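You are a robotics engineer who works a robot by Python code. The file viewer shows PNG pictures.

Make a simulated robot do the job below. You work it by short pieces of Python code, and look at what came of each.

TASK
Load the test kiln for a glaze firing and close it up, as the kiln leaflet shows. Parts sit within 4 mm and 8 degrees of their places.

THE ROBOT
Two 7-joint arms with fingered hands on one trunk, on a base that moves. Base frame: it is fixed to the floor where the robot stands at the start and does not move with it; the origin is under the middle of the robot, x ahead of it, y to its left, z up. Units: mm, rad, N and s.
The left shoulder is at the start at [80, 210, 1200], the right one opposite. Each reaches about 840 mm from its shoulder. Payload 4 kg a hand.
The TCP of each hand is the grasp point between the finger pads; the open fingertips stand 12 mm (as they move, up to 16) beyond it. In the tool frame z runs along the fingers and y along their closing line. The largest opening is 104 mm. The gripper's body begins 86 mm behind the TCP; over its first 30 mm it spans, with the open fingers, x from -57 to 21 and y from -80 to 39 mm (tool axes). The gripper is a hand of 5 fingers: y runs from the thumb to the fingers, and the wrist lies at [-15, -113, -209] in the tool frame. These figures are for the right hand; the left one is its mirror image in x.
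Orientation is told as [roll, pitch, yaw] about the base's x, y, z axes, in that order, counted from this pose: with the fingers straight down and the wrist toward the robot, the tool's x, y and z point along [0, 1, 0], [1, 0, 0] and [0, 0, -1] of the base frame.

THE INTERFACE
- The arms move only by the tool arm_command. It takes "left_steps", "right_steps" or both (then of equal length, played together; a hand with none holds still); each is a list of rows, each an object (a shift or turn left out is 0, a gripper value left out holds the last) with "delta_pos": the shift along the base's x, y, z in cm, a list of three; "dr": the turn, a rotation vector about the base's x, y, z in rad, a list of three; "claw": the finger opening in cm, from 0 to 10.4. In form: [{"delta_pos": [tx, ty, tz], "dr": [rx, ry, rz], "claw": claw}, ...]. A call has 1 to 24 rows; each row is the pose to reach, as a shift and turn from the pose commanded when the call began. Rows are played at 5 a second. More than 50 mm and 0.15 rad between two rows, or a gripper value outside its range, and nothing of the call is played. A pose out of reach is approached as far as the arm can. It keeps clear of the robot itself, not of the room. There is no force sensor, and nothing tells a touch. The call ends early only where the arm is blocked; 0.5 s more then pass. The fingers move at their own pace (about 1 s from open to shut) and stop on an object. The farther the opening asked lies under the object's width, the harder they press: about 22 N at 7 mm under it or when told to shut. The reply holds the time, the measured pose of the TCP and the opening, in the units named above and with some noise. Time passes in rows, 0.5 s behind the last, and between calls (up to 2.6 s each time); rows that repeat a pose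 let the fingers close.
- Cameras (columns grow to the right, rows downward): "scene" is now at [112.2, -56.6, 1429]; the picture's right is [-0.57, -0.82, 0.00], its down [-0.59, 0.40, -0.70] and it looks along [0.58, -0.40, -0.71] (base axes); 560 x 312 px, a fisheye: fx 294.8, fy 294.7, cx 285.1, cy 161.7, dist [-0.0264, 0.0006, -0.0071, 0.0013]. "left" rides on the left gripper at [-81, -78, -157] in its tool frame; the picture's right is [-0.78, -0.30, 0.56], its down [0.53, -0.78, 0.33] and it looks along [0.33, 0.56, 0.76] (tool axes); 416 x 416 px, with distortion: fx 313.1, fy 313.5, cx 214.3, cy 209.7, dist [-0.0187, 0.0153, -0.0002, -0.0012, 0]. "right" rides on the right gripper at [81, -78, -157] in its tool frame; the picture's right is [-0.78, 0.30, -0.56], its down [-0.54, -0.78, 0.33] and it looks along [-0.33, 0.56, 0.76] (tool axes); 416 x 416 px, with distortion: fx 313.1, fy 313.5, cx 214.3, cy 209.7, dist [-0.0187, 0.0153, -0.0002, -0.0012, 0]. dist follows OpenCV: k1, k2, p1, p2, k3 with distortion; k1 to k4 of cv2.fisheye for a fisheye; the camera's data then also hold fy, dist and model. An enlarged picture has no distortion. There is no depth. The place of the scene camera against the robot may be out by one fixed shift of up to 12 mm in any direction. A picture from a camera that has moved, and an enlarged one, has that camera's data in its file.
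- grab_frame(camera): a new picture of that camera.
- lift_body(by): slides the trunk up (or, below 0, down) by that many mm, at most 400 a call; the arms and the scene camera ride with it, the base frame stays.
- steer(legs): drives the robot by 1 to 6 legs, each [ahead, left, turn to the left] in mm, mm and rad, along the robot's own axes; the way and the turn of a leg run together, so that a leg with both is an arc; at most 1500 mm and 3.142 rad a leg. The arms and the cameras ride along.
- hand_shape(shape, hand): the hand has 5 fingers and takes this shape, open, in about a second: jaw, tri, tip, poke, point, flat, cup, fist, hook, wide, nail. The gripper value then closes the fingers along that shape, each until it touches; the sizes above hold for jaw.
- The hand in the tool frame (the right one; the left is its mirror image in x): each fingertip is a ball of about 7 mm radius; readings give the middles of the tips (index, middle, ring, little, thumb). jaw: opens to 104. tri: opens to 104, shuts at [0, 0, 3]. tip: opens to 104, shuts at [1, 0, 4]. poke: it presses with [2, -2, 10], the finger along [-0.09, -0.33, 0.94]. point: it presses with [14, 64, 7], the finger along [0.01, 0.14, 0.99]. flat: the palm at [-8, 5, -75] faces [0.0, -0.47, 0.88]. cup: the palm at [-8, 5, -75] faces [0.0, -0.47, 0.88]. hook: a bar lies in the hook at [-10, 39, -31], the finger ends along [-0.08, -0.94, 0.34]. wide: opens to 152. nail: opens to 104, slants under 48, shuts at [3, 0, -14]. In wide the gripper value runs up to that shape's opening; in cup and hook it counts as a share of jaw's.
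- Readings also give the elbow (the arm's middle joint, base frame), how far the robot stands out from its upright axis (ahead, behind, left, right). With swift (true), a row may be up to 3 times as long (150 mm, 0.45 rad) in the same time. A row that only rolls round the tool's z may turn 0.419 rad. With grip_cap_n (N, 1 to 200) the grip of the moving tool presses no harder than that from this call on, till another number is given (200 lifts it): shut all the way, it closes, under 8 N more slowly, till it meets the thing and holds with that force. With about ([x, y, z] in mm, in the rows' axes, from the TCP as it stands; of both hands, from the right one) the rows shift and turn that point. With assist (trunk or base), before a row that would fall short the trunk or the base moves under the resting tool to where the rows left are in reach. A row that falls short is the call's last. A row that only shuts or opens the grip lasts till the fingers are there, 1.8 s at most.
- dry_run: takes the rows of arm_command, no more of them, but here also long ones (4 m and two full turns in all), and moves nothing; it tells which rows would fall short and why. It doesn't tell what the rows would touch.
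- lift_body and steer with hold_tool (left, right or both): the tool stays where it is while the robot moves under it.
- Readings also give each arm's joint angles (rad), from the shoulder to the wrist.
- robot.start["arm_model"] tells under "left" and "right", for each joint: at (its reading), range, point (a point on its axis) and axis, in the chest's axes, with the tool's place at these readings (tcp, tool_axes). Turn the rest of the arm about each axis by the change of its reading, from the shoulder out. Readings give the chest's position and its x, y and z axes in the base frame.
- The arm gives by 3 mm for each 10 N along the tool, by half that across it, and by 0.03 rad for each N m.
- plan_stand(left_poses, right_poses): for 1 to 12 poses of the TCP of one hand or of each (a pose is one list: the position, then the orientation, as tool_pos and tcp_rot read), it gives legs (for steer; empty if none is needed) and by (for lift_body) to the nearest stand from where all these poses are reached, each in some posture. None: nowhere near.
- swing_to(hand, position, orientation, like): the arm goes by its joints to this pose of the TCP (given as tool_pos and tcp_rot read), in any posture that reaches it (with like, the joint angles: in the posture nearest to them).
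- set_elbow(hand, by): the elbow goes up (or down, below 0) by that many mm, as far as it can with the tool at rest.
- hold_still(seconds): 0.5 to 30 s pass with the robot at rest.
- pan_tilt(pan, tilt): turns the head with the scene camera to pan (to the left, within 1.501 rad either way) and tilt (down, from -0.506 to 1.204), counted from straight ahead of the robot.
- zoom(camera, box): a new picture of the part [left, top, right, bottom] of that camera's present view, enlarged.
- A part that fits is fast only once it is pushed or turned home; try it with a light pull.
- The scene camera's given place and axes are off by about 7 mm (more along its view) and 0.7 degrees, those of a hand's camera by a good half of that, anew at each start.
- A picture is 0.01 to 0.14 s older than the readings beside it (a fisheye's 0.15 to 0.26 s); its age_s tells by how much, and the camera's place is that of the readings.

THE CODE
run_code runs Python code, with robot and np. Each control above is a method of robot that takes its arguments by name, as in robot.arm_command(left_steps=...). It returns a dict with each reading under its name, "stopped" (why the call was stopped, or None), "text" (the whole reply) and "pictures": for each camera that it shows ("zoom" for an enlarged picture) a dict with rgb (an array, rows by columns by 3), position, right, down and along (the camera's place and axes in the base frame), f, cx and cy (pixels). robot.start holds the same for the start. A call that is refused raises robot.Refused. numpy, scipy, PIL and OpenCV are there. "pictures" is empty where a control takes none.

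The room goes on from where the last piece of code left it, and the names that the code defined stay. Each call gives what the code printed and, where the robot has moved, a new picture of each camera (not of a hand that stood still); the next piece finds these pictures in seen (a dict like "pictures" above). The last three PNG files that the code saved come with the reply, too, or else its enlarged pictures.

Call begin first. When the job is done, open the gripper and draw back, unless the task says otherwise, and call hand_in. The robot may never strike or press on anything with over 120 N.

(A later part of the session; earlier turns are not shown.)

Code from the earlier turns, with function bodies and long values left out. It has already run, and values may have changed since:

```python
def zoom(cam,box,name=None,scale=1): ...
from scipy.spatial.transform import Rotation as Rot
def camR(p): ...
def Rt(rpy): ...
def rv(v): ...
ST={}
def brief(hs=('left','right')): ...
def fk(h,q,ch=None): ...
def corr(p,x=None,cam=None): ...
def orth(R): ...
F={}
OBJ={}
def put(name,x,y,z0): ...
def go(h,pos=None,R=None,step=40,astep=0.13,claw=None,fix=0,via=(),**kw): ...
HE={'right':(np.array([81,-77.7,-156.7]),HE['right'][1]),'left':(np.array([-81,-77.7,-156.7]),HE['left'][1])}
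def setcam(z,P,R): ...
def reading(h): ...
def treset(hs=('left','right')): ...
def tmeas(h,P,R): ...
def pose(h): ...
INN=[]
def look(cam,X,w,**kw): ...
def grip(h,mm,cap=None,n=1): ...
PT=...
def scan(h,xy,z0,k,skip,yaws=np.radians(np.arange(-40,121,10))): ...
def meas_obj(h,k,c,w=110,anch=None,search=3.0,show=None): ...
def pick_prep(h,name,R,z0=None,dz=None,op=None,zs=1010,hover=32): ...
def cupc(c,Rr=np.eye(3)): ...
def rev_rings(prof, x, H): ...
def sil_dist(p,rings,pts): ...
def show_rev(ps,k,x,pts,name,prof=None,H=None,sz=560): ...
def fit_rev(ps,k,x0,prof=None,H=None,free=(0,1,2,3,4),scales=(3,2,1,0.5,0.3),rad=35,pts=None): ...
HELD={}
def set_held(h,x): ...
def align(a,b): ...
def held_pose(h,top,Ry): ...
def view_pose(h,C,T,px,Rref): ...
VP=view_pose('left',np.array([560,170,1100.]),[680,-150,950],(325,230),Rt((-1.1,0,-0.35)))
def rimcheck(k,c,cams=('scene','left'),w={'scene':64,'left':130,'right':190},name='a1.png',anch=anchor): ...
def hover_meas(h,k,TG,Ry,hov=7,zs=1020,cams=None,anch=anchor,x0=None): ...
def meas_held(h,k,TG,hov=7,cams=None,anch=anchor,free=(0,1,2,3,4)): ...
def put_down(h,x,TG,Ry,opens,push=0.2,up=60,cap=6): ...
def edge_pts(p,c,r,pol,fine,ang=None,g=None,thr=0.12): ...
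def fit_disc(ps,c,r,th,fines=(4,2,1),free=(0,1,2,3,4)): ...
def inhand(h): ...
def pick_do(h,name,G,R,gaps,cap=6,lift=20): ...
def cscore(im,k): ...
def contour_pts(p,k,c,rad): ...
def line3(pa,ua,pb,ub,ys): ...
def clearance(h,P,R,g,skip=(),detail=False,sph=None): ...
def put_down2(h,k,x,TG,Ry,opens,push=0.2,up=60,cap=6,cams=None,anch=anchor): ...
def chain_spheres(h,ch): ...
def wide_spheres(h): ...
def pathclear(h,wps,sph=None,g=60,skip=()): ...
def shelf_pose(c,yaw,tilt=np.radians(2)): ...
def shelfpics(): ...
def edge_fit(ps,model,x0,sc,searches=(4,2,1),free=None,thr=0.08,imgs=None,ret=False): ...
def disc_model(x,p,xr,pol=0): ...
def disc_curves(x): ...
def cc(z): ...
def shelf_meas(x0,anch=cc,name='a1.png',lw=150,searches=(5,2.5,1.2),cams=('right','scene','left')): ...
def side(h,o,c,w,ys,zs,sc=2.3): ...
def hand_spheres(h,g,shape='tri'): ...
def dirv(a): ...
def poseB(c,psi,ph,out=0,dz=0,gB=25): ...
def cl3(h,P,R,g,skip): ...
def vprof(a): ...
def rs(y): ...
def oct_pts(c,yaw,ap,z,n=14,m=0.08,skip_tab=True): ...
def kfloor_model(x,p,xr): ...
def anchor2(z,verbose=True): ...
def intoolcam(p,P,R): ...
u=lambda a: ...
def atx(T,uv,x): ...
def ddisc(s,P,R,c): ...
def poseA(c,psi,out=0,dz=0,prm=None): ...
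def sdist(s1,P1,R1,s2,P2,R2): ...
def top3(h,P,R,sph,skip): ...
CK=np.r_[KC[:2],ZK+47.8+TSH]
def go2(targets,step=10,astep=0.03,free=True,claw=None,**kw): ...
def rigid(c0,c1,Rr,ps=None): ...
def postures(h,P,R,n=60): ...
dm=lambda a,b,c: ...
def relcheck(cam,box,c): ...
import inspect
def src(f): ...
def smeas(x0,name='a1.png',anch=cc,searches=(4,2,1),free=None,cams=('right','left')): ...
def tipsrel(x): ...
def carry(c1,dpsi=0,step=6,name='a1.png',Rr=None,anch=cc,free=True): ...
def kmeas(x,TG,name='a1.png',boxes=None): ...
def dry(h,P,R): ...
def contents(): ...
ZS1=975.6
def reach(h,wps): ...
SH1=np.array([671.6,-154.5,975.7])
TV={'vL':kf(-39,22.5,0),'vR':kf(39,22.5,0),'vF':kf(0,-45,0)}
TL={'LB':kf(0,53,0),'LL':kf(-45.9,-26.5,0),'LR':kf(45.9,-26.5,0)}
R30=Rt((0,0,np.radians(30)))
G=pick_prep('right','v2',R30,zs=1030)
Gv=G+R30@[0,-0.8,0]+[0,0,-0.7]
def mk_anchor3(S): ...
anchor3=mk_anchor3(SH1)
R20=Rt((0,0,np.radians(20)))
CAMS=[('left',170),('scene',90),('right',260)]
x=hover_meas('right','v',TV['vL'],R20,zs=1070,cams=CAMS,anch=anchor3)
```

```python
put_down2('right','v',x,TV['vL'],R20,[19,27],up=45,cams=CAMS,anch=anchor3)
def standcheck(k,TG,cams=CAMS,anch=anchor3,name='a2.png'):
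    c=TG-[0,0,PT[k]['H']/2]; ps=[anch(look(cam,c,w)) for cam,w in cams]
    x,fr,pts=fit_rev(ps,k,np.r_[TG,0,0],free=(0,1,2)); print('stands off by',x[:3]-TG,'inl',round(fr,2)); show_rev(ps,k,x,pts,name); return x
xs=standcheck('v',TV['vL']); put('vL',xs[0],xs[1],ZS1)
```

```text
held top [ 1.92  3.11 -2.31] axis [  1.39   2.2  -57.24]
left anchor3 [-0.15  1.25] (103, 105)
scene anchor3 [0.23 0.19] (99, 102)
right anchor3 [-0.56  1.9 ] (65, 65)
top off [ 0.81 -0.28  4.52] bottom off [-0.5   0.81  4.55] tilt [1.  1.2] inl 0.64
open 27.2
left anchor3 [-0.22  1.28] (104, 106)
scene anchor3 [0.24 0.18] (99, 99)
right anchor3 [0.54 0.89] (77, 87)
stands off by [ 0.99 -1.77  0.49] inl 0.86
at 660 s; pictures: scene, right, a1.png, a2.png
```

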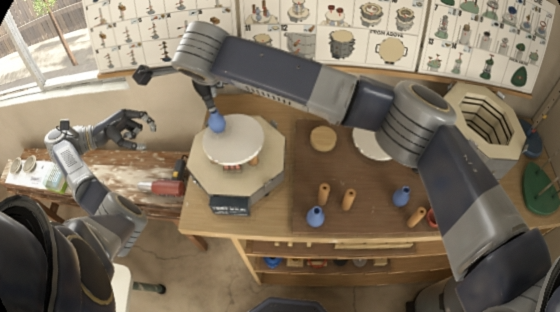

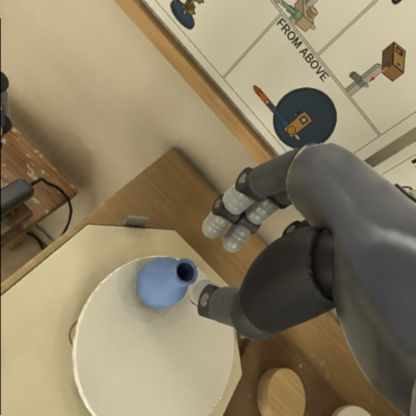

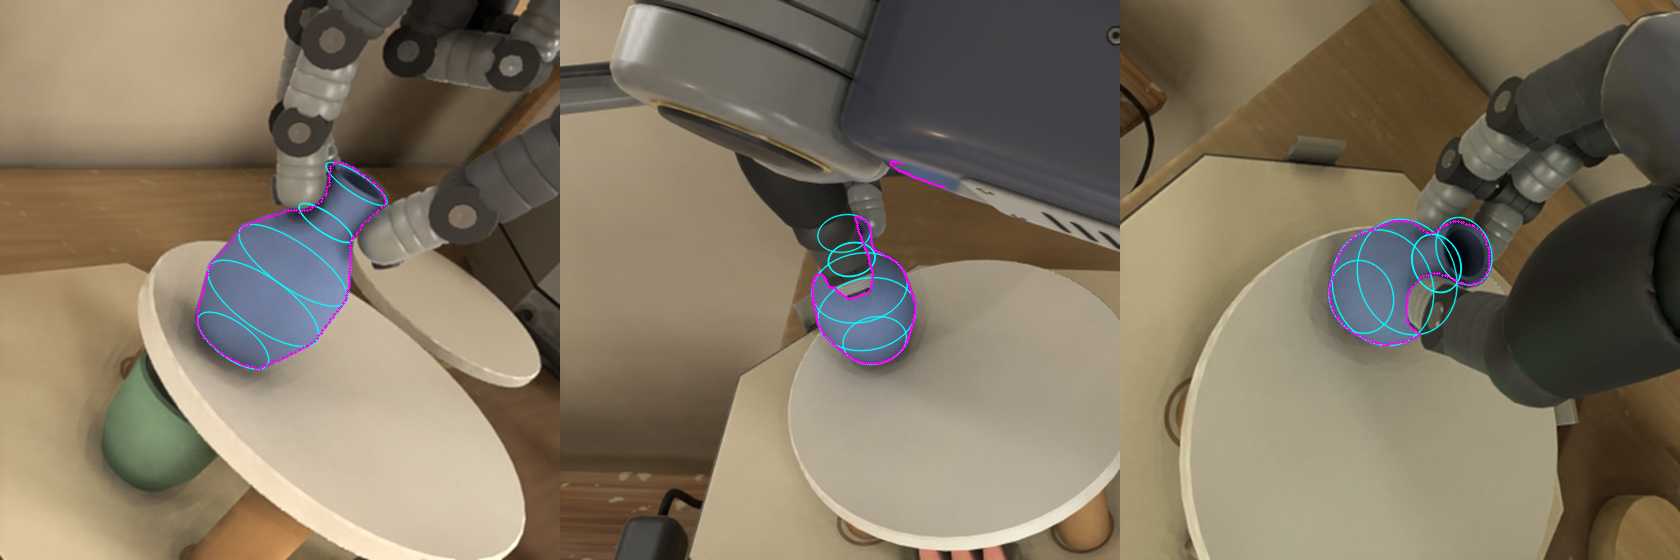

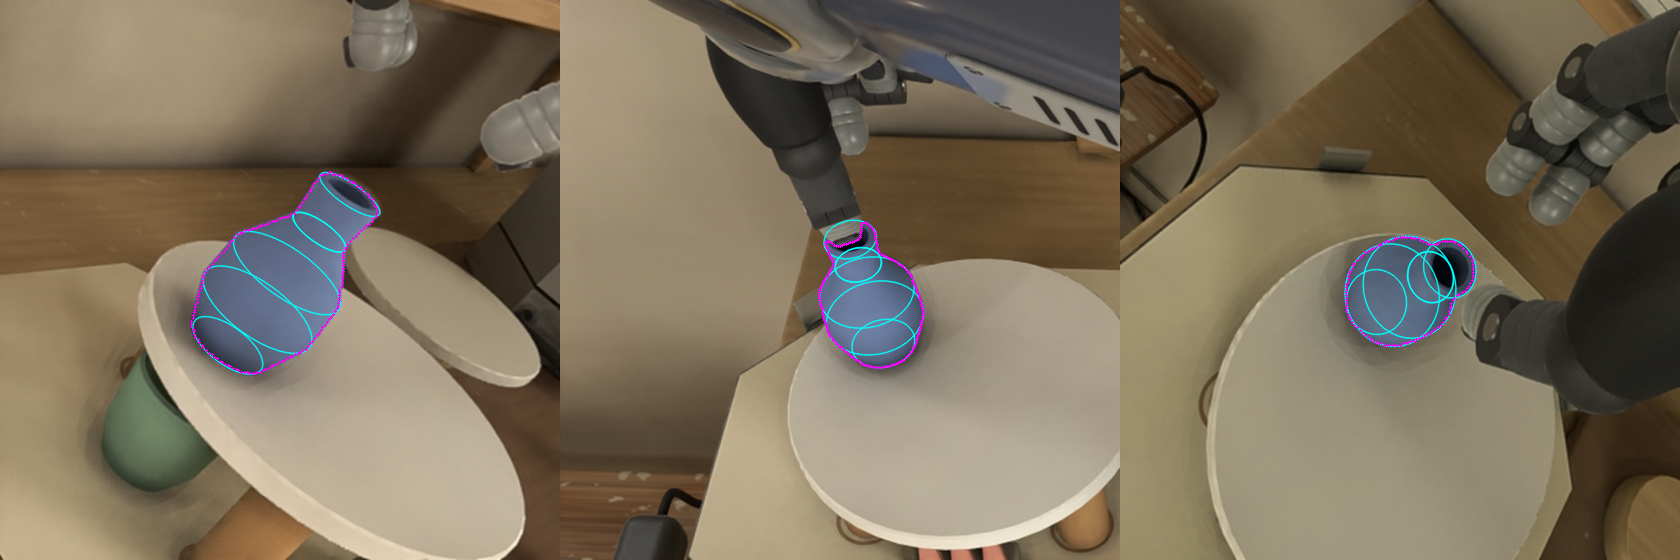

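```python
def meas_q(h,k,TG,cams,anch,show='a1.png'):
    c=TG-[0,0,PT[k]['H']/2]; ps=[anch(look(cam,c,w),verbose=False) for cam,w in cams]
    P,R=pose(h); ax=R@HELD[h]['ax']
    x,fr,pts=fit_rev(ps,k,np.r_[P+R@HELD[h]['top'],-ax[1],ax[0]]); bot=x[:3]-rv([x[3],x[4],0])@[0,0,PT[k]['H']]
    d=bot-(TG-[0,0,PT[k]['H']]); print('  foot off',d,'tilt',np.degrees(x[3:]),'inl',round(fr,2))
    if show: show_rev(ps,k,x,pts,show)
    HELD[h]=dict(top=R.T@(x[:3]-P),ax=R.T@(rv([x[3],x[4],0])@[0,0,1.])); return x,d,fr
def place_fine(h,k,TG,Ry,opens,cams,anch,up=45,cap=6,level=True,tol=0.9):
    x,d,fr=meas_q(h,k,TG,cams,anch); assert fr>0.4 and np.linalg.norm(d)<14
    if level and np.hypot(x[3],x[4])>0.02:
        Pp,Rpp=held_pose(h,TG+[0,0,4],Ry); go(h,Pp,Rpp,step=3,astep=0.03,free=False); x,d,fr=meas_q(h,k,TG,cams,anch)
    for att in range(3):
        for it in range(4):
            assert fr>0.4 and np.linalg.norm(d)<14 and np.hypot(x[3],x[4])<0.09
            if np.linalg.norm(d[:2])<0.6 and 0.7<d[2]<2.8: break
            P,R=pose(h)
            if d[2]<0.9: go(h,P+[0,0,1.7-d[2]],R,step=2,free=False); P=pose(h)[0]; d[2]=1.7
            go(h,P-d+[0,0,1.7],R,step=2,free=False); x,d,fr=meas_q(h,k,TG,cams,anch)
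        P,R=pose(h); go(h,P-[0,0,d[2]+0.1],R,step=1.2,free=False); x,d,fr=meas_q(h,k,TG,cams,anch)
        if d[2]>0.9: P,R=pose(h); go(h,P-[0,0,d[2]-0.2],R,step=1.2,free=False); x,d,fr=meas_q(h,k,TG,cams,anch)
        if np.linalg.norm(d[:2])<tol: break
    for g in opens: r=grip(h,g,cap,n=2)
    print('open',r[h+'_finger_gap'])
    go(h,pose(h)[0]+[0,0,20],None,step=5); go(h,pose(h)[0]+[0,0,up-20],None,step=12)
for k in TV: TV[k][2]=975.9+62.3
# regrip: where the vase stands, in the right hand's own camera
f,p=meas_obj('right','v',np.r_[xs[:2],TV['vL'][2]],show='a2.png'); print(f)
G=f[0]+[0,0,-3.2]+R20@[0,-0.8,0]
pick_do('right','vL',G,R20,[18,14,10.5],lift=0); go('right',pose('right')[0]+[0,0,3],None,step=1.5,free=False)
HELD['right']=dict(top=np.array([0,0.8,-3.2]),ax=np.array([0,0,-1.]))
place_fine('right','v',TV['vL'],R20,[19,27],CAMS,anchor3)
xs=standcheck('v',TV['vL']); put('vL',xs[0],xs[1],ZS1)
```

```text
(array([ 692.28, -116.48, 1038.2 ]), np.float64(6.934131671843256), 0.025986156704787888, 1.0, 0.3787117030848888)
18 gap 17.6 [[8.9, 16.6, 4.2], [-8.9, 16.0, 2.9], [0.5, -18.7, 2.8]]
14 gap 18.2 [[9.0, 14.4, 3.6], [-8.1, 13.6, 2.6], [-0.9, -13.1, 2.0]]
10.5 gap 17.4 [[9.0, 14.4, 3.6], [-8.1, 13.6, 2.6], [-0.9, -13.1, 2.0]]
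  foot off [ 1.88 -0.58  2.95] tilt [0.51 1.47] inl 0.55
  foot off [-0.47  0.48  3.23] tilt [-0.18  0.01] inl 0.68
  foot off [0.5  0.43 3.9 ] tilt [-0.14 -0.4 ] inl 0.45
  foot off [-0.26 -1.81  1.16] tilt [-0.66 -0.2 ] inl 0.64
  foot off [-0.18 -1.95  0.5 ] tilt [-0.2  -0.28] inl 0.57
  foot off [-0.    1.31  1.8 ] tilt [-0.33 -0.05] inl 0.6
  foot off [0.35 1.86 0.5 ] tilt [-0.17 -0.59] inl 0.61
  foot off [-0.13  1.45  1.93] tilt [-0.43 -0.51] inl 0.65
  foot off [-0.48 -0.13  1.75] tilt [-0.41 -0.23] inl 0.63
  foot off [-1.09 -1.91  0.54] tilt [-0.32  0.54] inl 0.6
  foot off [-0.03 -0.48  0.57] tilt [-0.46  0.89] inl 0.52
  foot off [ 0.72 -0.11  1.91] tilt [-0.51  0.91] inl 0.55
  foot off [-0.01  0.75  2.45] tilt [-0.34  0.58] inl 0.62
  foot off [-0.88  0.87  1.51] tilt [-0.51  0.77] inl 0.52
  foot off [-0.26  0.52  0.12] tilt [-0.24  0.17] inl 0.64
open 27.7
left anchor3 [-0.26  1.52] (103, 106)
scene anchor3 [0.41 0.06] (96, 103)
right anchor3 [0.32 1.8 ] (58, 76)
stands off by [-0.47  0.7   0.25] inl 0.89
at 680 s; pictures: scene, a1.png, a2.png
```

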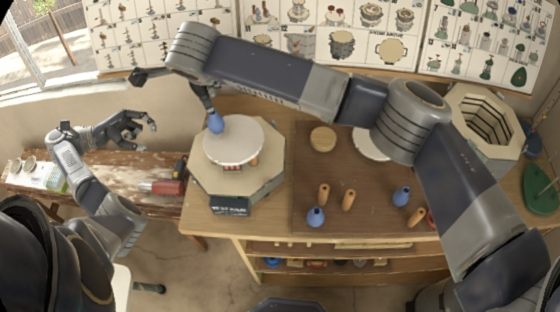

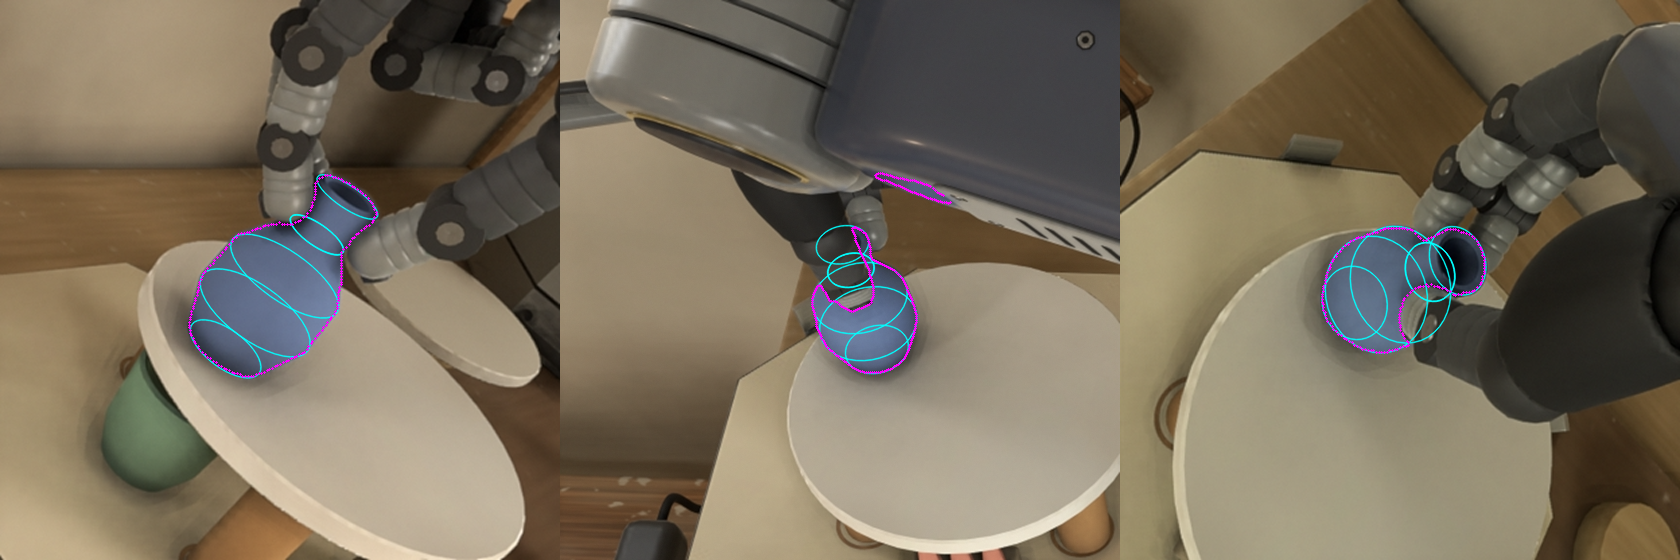

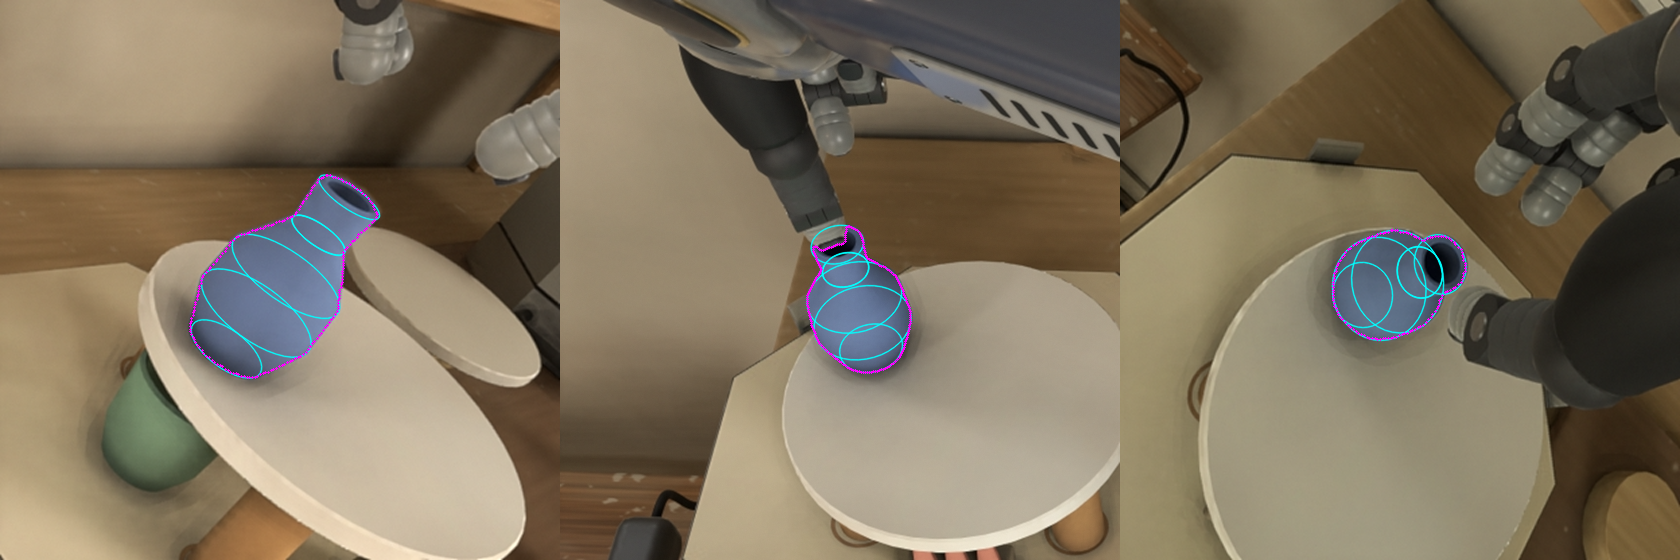

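```python
R0=Rt((0,0,np.radians(-5)))
def fetch(name,R,k,gaps,dz,zs=1075):
    G=pick_prep('right',name,R,zs=zs,dz=dz); Gv=G+R@[0,-0.8,0]
    pick_do('right',name,Gv,R,gaps,lift=20); HELD['right']=dict(top=np.array([0,0.8,dz]),ax=np.array([0,0,-1.]))
fetch('v3',R0,'v',[18,14,10.5],-3.2)
R10=Rt((0,0,np.radians(10)))
x=hover_meas('right','v',TV['vR'],R10,zs=1070,cams=CAMS,anch=anchor3); brief(('right',))
```

```text
seen (array([ 600.7 , -570.31,  922.8 ]), np.float64(6.979452770072264), 0.030680949147606527, 1.0, 0.28622507427001365) delta [-2.22 -2.44  0.  ]
clear (18.5, 'L3')
note right reading off by [ 1.34  3.53 -0.2 ] [ -2.98   2.03 -17.  ]
18 gap 16.2 [[9.2, 16.1, 3.8], [-7.8, 16.6, 4.5], [0.3, -16.5, 2.8]]
14 gap 16.2 [[8.4, 13.0, 4.6], [-9.3, 14.1, 3.6], [-0.1, -13.7, 1.7]]
10.5 gap 13.9 [[9.2, 13.2, 4.1], [-8.0, 14.5, 3.2], [0.0, -13.8, 3.7]]
note right reading off by [2.65 3.21 0.51] [  3.11  -2.27 -25.03]
gap 13.8
note right reading off by [ 1.48  1.6  -3.8 ] [  1.11  -6.91 -31.53]
gap 13.3
left anchor3 [-0.06  1.44] (92, 92)
scene anchor3 [0.21 0.37] (77, 80)
right anchor3 [-0.04  1.15] (30, 35)
top off [2.82 0.66 9.48] bottom off [-2.71  0.14  9.72] tilt [-0.48  5.08] inl 0.37
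right [696.3, -192.9, 1044.6] [0.0, 0.003, 0.176] gap 13.3 q [-0.147, 1.279, -1.314, 1.258, 0.621, -1.45, 1.159] elb [536.1, -521.9, 1208.2]
t 700.5 base [171.9, -332.8, -0.004] chest [173.3, -329.5, 1296.3] stopped None
at 701 s; pictures: scene, right, a1.png
```

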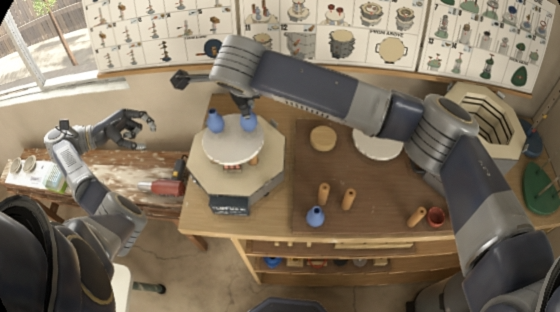

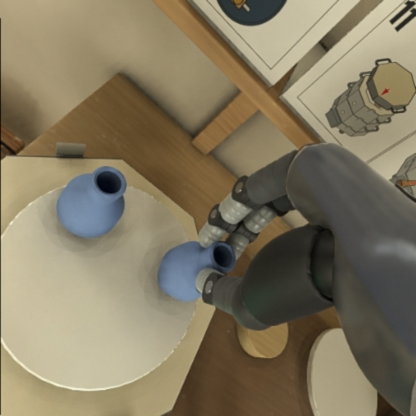

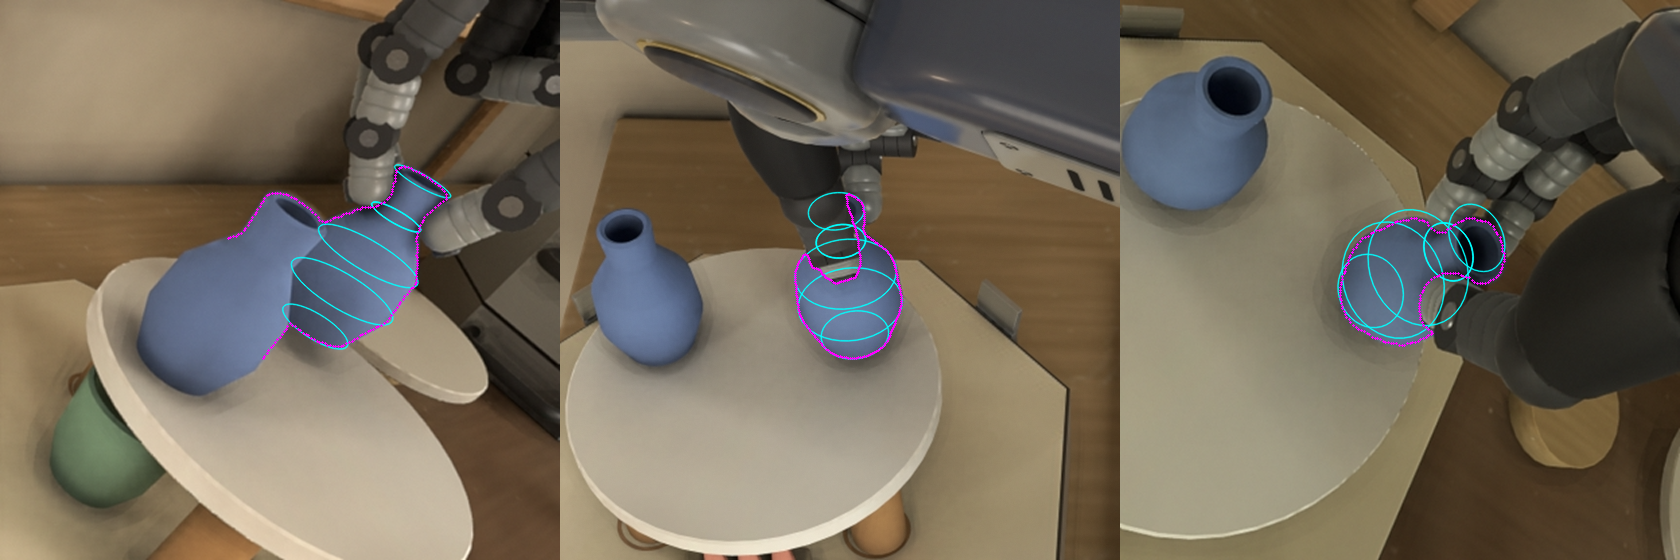

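```python
P,R=pose('right'); Pm,Rm=reading('right'); print(P-Pm,Rot.from_matrix(Rm@R.T).as_rotvec()*1000)
print([(round(m),i.round(1),r.round(0)) for m,i,r in INN[-14:]])
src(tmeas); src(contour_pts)
treset(('right',))
HELD['right']=dict(top=np.array([0,0.8,-3.2]),ax=np.array([0,0,-1.]))
x,d,fr=meas_q('right','v',TV['vR'],CAMS,anchor3); print(HELD['right'])
```

```text
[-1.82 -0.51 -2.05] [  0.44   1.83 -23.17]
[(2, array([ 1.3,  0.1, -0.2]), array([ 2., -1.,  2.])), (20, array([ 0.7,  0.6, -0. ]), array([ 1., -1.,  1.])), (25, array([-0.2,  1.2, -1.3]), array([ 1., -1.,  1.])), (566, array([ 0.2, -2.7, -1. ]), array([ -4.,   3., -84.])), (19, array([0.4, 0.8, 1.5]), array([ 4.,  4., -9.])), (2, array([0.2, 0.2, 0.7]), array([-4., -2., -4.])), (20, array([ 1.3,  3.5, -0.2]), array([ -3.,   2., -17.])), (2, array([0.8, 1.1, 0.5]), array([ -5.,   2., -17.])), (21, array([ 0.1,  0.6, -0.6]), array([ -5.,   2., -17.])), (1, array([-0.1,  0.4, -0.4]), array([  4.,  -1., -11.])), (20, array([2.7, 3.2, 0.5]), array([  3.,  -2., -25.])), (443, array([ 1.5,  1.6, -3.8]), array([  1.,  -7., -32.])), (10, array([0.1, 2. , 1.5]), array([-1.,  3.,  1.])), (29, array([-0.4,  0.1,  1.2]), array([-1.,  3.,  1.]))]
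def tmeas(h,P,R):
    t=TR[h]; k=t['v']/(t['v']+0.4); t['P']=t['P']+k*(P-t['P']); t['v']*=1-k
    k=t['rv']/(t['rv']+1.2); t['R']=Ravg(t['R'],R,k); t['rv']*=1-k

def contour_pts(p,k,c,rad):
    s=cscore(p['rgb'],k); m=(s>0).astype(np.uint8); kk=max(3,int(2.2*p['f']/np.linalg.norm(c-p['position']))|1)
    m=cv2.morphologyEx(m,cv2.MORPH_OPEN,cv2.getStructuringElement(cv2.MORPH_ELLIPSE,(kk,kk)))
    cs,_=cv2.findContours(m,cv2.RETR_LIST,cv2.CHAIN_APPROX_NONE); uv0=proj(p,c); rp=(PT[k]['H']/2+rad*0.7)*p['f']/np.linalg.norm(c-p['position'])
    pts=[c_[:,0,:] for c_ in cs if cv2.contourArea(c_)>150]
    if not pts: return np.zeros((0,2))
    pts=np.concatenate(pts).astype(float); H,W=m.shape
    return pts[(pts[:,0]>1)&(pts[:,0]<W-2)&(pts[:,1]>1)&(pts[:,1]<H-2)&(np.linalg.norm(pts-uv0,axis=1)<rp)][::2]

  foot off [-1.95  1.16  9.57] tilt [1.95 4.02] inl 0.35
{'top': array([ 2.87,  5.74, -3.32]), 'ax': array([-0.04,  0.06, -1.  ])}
at 701 s; pictures: a1.png
```

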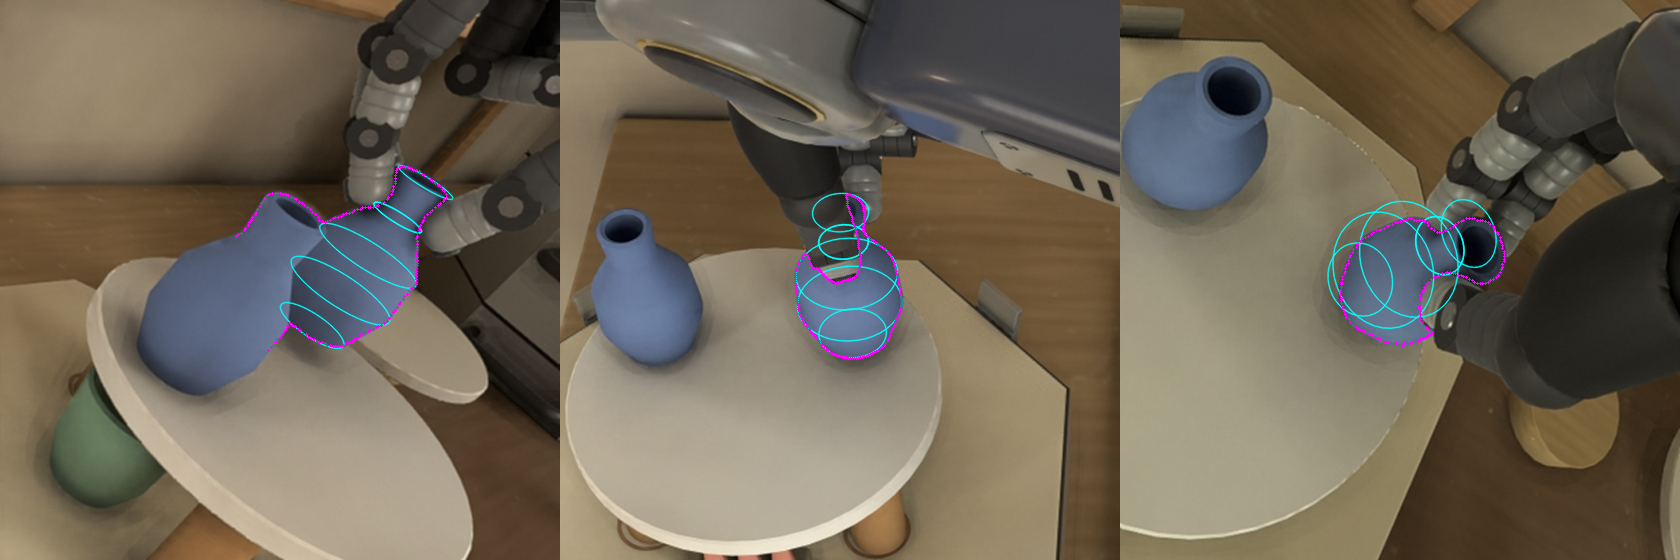

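```python
for i in range(2):
    r=robot.grab_frame(camera='right'); p=r['pictures']['right']; Pm,Rm=reading('right')
    print(r.get('right_tool_pos'),r.get('right_tcp_rot'),ST['right_tcp_rot'])
    print('cam in tool',Rm.T@(p['position']-Pm),HE['right'][0],'rot diff',Rot.from_matrix(orth(camR(p))@HE['right'][1].T@Rm.T).as_rotvec()*1000)
z=zoom('right',[100,100,300,300]); print('zoom cam in tool',Rm.T@(z['position']-Pm),Rot.from_matrix(orth(camR(z))@HE['right'][1].T@Rm.T).as_rotvec()*1000)
q=np.array(ST['right_joint angles']); f_=fk('right',q); print('fk',f_[0]-Pm,Rot.from_matrix(f_[1]@Rm.T).as_rotvec()*1000)
print(ST['text'][:1500]); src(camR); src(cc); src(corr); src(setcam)
```

```text
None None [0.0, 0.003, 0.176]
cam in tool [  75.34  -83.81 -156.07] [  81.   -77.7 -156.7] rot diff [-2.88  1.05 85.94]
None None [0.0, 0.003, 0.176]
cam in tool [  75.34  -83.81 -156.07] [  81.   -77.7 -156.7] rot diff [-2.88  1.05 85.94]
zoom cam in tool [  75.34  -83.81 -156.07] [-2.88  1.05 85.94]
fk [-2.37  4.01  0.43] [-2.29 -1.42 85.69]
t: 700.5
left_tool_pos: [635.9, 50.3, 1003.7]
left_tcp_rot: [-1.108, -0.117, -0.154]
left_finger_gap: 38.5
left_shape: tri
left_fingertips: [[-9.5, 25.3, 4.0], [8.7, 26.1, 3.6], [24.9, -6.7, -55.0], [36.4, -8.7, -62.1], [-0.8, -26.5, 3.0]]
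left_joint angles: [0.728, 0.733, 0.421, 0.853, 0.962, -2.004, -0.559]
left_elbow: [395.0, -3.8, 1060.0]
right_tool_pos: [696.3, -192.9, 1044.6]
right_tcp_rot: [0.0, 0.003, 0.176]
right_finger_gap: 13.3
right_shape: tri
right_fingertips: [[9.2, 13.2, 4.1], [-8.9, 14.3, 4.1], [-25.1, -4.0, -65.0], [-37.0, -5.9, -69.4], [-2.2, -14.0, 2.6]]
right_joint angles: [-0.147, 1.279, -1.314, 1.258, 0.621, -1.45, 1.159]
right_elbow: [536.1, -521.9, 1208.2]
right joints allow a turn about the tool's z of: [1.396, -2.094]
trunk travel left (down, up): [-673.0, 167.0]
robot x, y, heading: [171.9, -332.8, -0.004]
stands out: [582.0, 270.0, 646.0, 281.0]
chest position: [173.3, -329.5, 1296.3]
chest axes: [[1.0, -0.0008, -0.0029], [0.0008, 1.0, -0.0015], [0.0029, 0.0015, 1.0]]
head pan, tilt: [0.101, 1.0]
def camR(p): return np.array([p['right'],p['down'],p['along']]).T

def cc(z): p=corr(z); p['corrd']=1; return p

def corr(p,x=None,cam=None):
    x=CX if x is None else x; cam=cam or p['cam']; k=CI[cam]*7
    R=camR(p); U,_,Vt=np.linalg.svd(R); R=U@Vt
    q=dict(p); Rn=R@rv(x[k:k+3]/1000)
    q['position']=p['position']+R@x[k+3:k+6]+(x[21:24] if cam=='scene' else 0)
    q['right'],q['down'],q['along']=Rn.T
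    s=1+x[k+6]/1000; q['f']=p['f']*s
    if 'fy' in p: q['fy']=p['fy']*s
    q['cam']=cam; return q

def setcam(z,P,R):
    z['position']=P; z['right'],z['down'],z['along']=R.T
at 701 s; pictures: 1310_zoom.png
```

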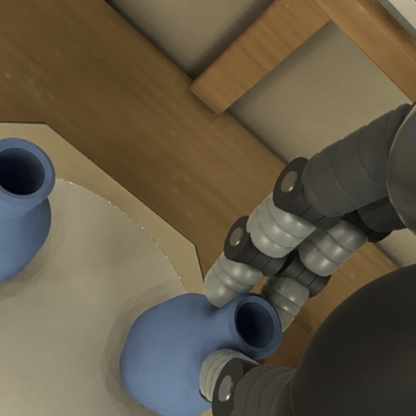

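```python
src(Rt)
R0=np.array([[0,1,0],[1,0,0],[0,0,-1.]]); R10=Rt((0,0,np.radians(10)))
treset(('right',)); Pm,Rm=reading('right')
print('rot diff',Rot.from_matrix(orth(camR(z))@HE['right'][1].T@Rm.T).as_rotvec()*1000)
# which globals do my helpers rely on? (so I don't overwrite them again)
import types
G_=globals(); used=set()
def names(co):
    s=set(co.co_names)
    for k in co.co_consts:
        if isinstance(k,types.CodeType): s|=names(k)
    return s
for k_,v_ in list(G_.items()):
    if isinstance(v_,types.FunctionType) and v_.__globals__ is G_: used|=names(v_.__code__)
print(sorted(k_ for k_ in used if k_ in G_ and not callable(G_[k_]) and not isinstance(G_[k_],types.ModuleType)))
HELD['right']=dict(top=np.array([0,0.8,-3.2]),ax=np.array([0,0,-1.]))
x,d,fr=meas_q('right','v',TV['vR'],CAMS,anchor3); print(HELD['right'])
```

```text
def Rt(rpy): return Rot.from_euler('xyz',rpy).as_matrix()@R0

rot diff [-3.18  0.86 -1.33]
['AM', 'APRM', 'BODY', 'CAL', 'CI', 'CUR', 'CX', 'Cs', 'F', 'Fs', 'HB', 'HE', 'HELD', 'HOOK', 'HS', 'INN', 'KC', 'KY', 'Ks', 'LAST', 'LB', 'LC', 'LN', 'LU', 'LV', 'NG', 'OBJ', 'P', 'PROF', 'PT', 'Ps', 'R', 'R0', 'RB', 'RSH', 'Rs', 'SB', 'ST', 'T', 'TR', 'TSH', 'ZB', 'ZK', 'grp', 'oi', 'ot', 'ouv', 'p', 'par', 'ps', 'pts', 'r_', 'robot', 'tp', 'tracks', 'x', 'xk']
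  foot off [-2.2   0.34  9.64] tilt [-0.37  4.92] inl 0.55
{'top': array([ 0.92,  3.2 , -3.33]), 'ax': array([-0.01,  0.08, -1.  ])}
at 701 s; pictures: a1.png
```

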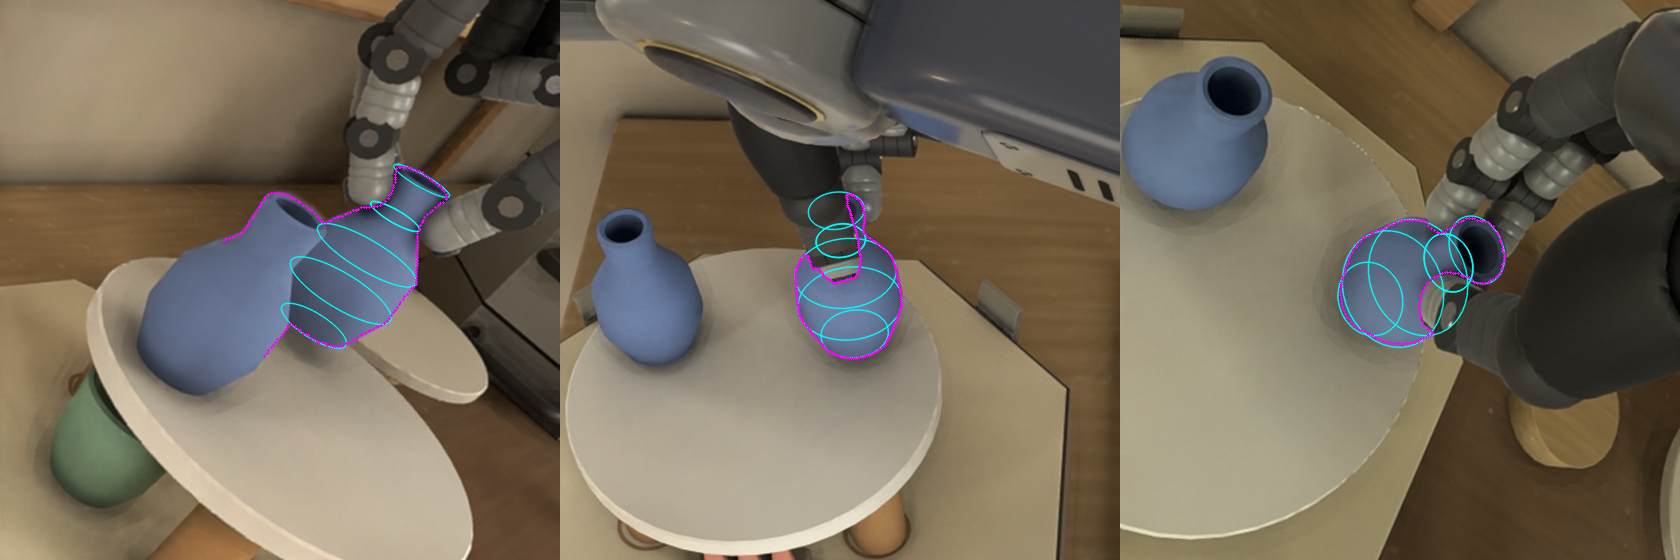

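```python
def lview(C_,T_,px=(335,225),Rref=None,g=40):
    Pv,Rv=view_pose('left',np.array(C_,float),np.array(T_,float),px,VP[1] if Rref is None else Rref); ok=reach('left',[(Pv,Rv)]); pc=pathclear('left',[(Pv,Rv)],g=g); print('view',Pv,ok,pc)
    assert ok and pc[0]>15
    go('left',Pv,Rv,step=25,astep=0.08); treset(('left',))
treset(('left',)); lview([470,110,1130],CK+[0,0,10])
CAMS=[('left',170),('scene',90),('right',300)]
place_fine('right','v',TV['vR'],R10,[19,27],CAMS,anchor3)
xs=standcheck('v',TV['vR']); put('vR',xs[0],xs[1],ZS1)
```

```text
view [ 587.87   24.05 1004.02] True (93.9, 'kiln')
  foot off [-1.35 -0.34  8.95] tilt [-0.03  4.45] inl 0.5
  foot off [0.05 0.83 5.12] tilt [0.39 0.79] inl 0.53
  foot off [1.7  0.95 2.01] tilt [ 1.48 -1.02] inl 0.41
  foot off [ 0.06 -1.09  1.47] tilt [-0.02 -2.74] inl 0.53
  foot off [-0.64 -0.54 -0.23] tilt [0.61 0.06] inl 0.4
  foot off [-0.42  0.42  2.52] tilt [ 0.85 -1.12] inl 0.45
  foot off [-0.02  0.09  1.35] tilt [ 0.53 -1.97] inl 0.51
  foot off [-0.9   0.29  0.69] tilt [ 0.83 -0.78] inl 0.47
  foot off [0.21 0.27 0.16] tilt [ 0.12 -1.61] inl 0.42
  foot off [3.03 1.47 1.86] tilt [ 1.42 -3.81] inl 0.47
  foot off [-2.77 -2.06  1.87] tilt [ 0.74 -0.3 ] inl 0.52
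  foot off [ 1.05 -0.34  1.11] tilt [-0.18 -1.48] inl 0.45
  foot off [ 0.26 -0.22  1.23] tilt [ 0.42 -0.85] inl 0.5
  foot off [-0.27 -0.2   0.36] tilt [ 0.45 -0.28] inl 0.43
open 27.9
left anchor3 [-0.69  1.02] (46, 56)
scene anchor3 [0.17 0.18] (77, 80)
right anchor3 [-0.08  2.01] (29, 34)
stands off by [ 0.14 -0.08 -0.2 ] inl 0.54
at 715 s; pictures: scene, right, left, a1.png, a2.png
```

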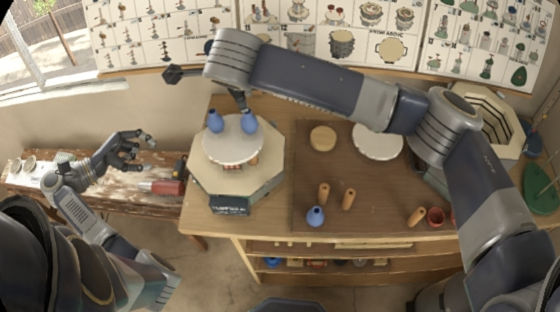

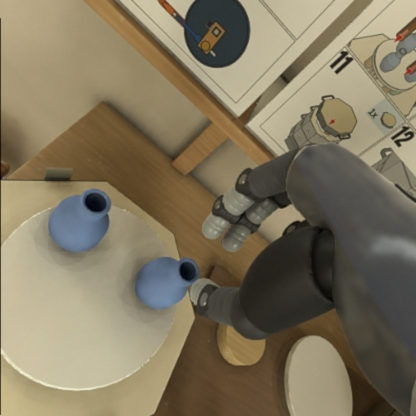

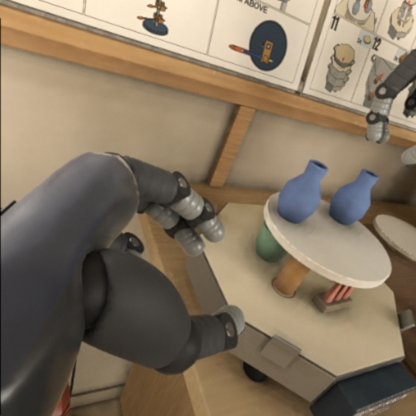

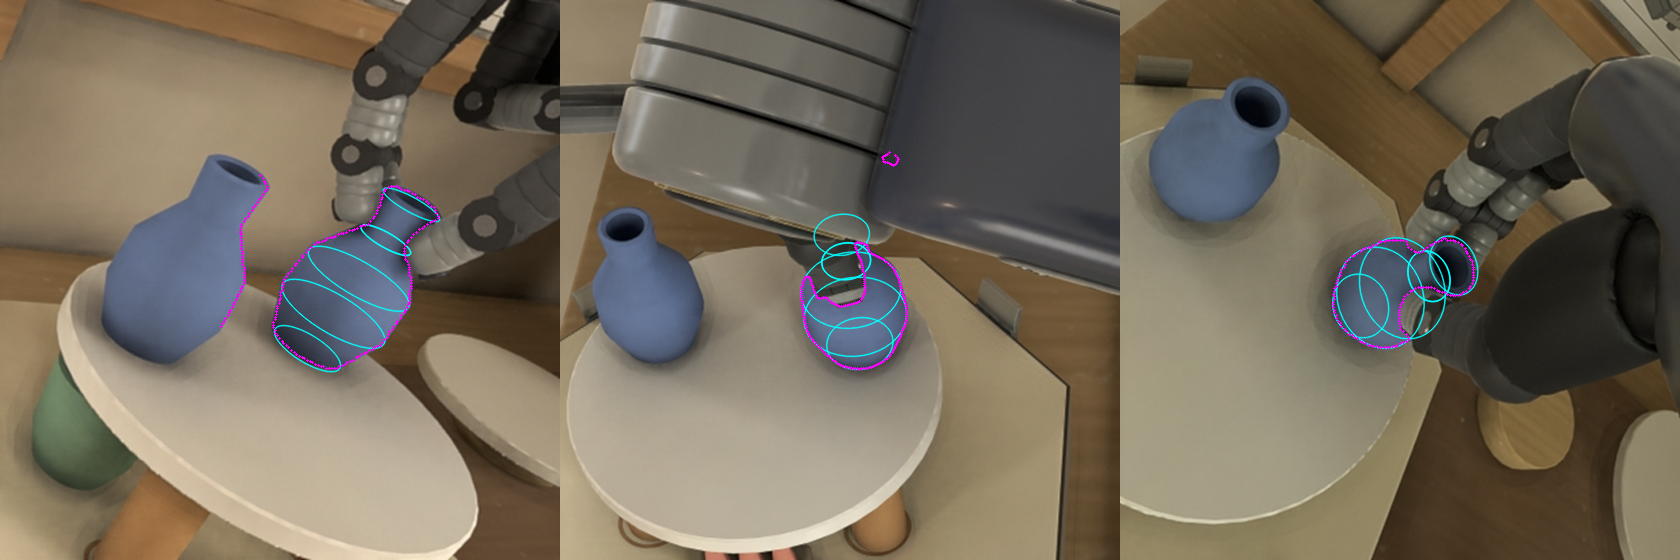

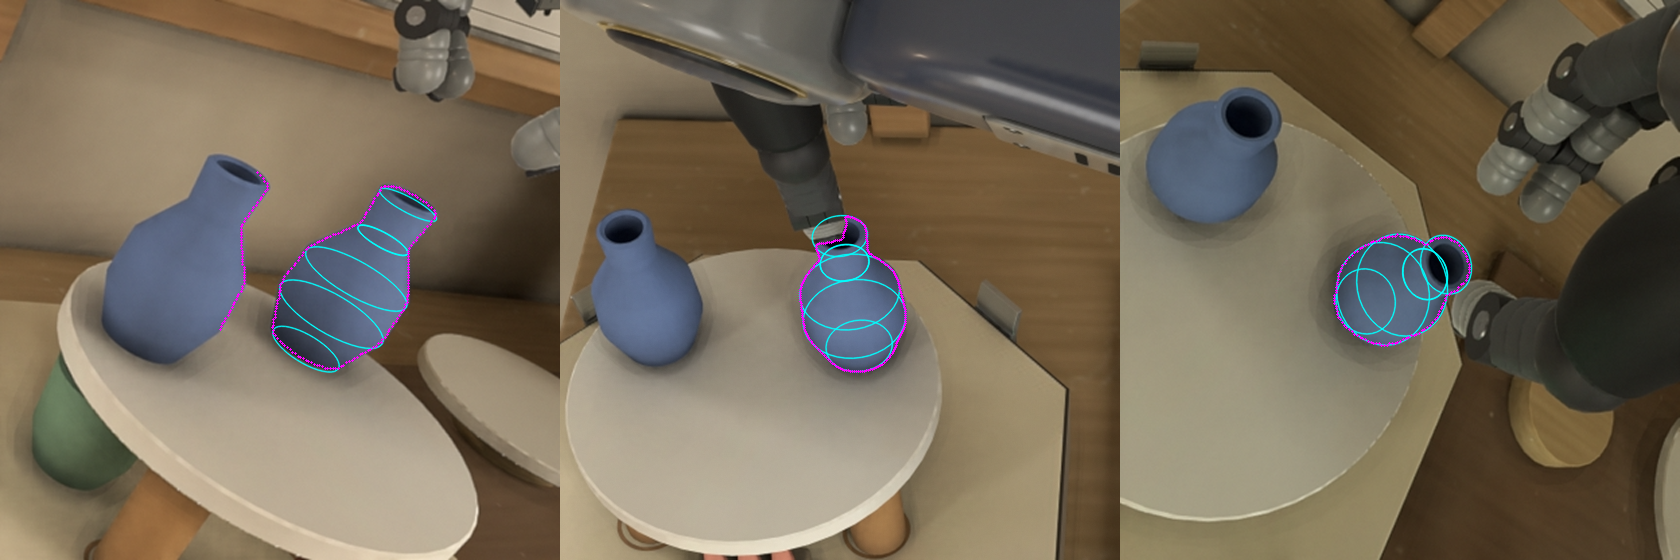

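```python
_s=inspect.getsource(place_fine).replace('fr>0.4','fr>0.3').replace('tol=0.9','tol=1.25').replace('<0.6 and','<0.8 and'); exec(_s)
lview([545,140,1125],CK+[-10,0,5],px=(325,225))
R70=Rt((0,0,np.radians(70)))
fetch('v1',R70,'v',[18,14,10.5],-3.2,zs=1085)
x=hover_meas('right','v',TV['vF'],R70,zs=1070,cams=CAMS,anch=anchor3); brief()
```

```text
view [624.99  22.37 994.93] True (75.0, 'kiln')
seen (array([ 534.72, -359.61,  922.8 ]), np.float64(6.978981735694311), 0.026191348809834033, 1.0, 0.41760042508852013) delta [ 0.36 -0.49  0.  ]
clear (18.5, 'L1')
18 gap 18.4 [[8.4, 16.2, 4.1], [-9.2, 15.6, 4.0], [0.4, -18.6, 2.1]]
14 gap 15.5 [[8.5, 14.1, 4.1], [-8.8, 12.8, 3.3], [0.0, -15.3, 3.2]]
10.5 gap 15.1 [[9.2, 14.1, 4.4], [-7.7, 14.0, 3.5], [0.0, -15.3, 3.2]]
gap 15.2
gap 15.0
left anchor3 [-0.16  0.61] (81, 84)
scene anchor3 [0.26 0.38] (74, 78)
right anchor3 [0.12 0.34] (50, 60)
top off [-0.54  0.97  5.9 ] bottom off [-0.01 -1.12  5.94] tilt [-1.92 -0.49] inl 0.45
left [627.3, 22.6, 993.0] [-1.116, -0.134, -0.138] gap 38.5 q [0.735, 0.609, 0.319, 0.981, 1.096, -1.958, -0.513] elb [369.1, -24.7, 1039.4]
right [625.9, -157.7, 1041.7] [0.001, -0.002, 1.223] gap 15.0 q [-0.007, 1.246, -1.323, 1.349, 1.15, -1.08, 0.068] elb [530.7, -559.4, 1196.0]
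t 735.0 base [171.9, -332.8, -0.004] chest [174.5, -330.7, 1297.1] stopped None
at 735 s; pictures: scene, right, left, a1.png
```

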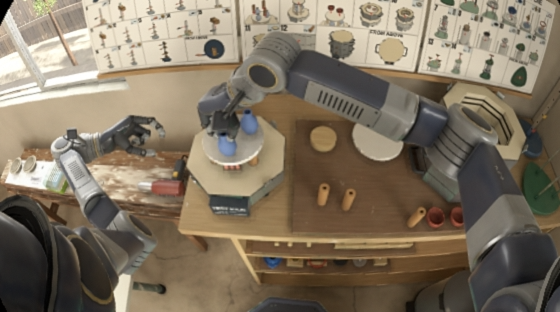

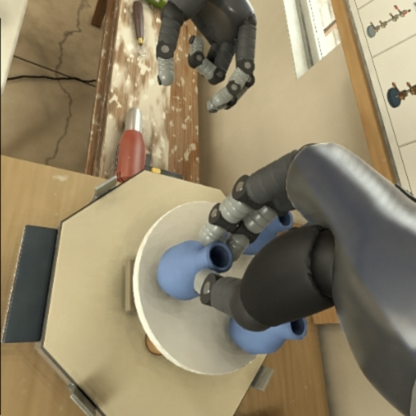

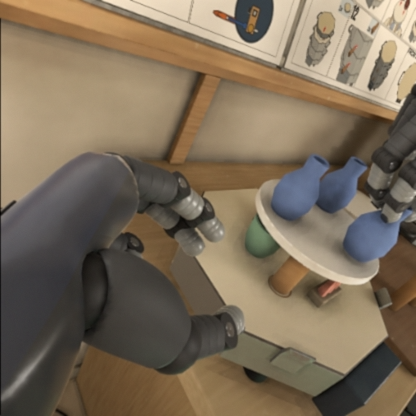

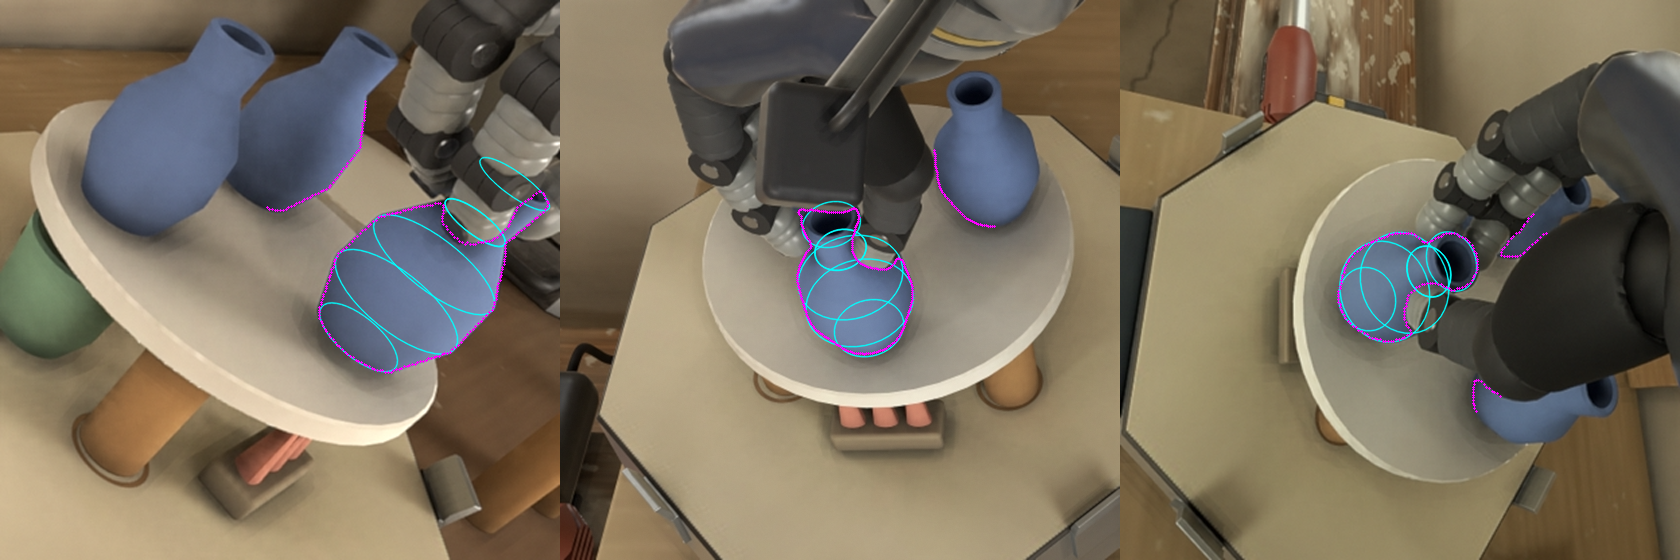

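```python
set_held('right',x)
place_fine('right','v',TV['vF'],R70,[19,27],CAMS,anchor3)
xs=standcheck('v',TV['vF']); put('vF',xs[0],xs[1],ZS1)
for k in ('LB','LL','LR'):
    print(k,scan('right',TL[k],ZS1,'L',[k],yaws=np.radians(np.arange(-60,141,10)))); put(k,*TL[k][:2],ZS1)
for k in TL: OBJ.pop(k)
```

```text
held top [ 0.76  2.01 -2.3 ] axis [  1.14   1.69 -57.26]
  foot off [-0.02 -1.12  5.94] tilt [-1.88 -0.45] inl 0.46
  foot off [ 0.39 -1.41  4.39] tilt [-0.4  -0.89] inl 0.44
  foot off [0.95 0.57 1.06] tilt [-0.03 -0.58] inl 0.52
  foot off [-0.15  0.67  1.47] tilt [-0.02 -0.28] inl 0.48
  foot off [0.45 0.35 0.19] tilt [ 0.1  -0.49] inl 0.49
open 26.5
left anchor3 [-0.11  0.6 ] (82, 82)
scene anchor3 [0.26 0.18] (77, 82)
right anchor3 [ 0.45 -0.07] (58, 74)
stands off by [0.33 0.93 0.37] inl 0.59
LB -60:7vL -50:6vL -40:6vL -30:8vL -20:12vL -10:16vL 0:20vL 10:18vR 20:14vR 30:10vR 40:7vR 50:5vR 60:5vR 70:7vR 80:10vR 90:10vL 100:7vL 110:6vL 120:6vL 130:-2le 140:-15le
LL -60:9vF -50:11vL -40:7vL -30:5vL -20:4vL -10:5vL 0:3vL 10:1vL 20:2vL 30:4vL 40:8vL 50:8vF 60:5vF 70:4vF 80:5vF 90:7vF 100:10vF 110:14vF 120:18vF 130:18vL 140:14vL
LR -60:6vF -50:7vF -40:10vF -30:10vR -20:6vR -10:5vR 0:5vR 10:5vR 20:2vR 30:2vR 40:3vR 50:6vR 60:10vR 70:11vF 80:8vF 90:6vF 100:5vF 110:6vF 120:3vF 130:2vF 140:3vF
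at 742 s; pictures: scene, right, a1.png, a2.png
```

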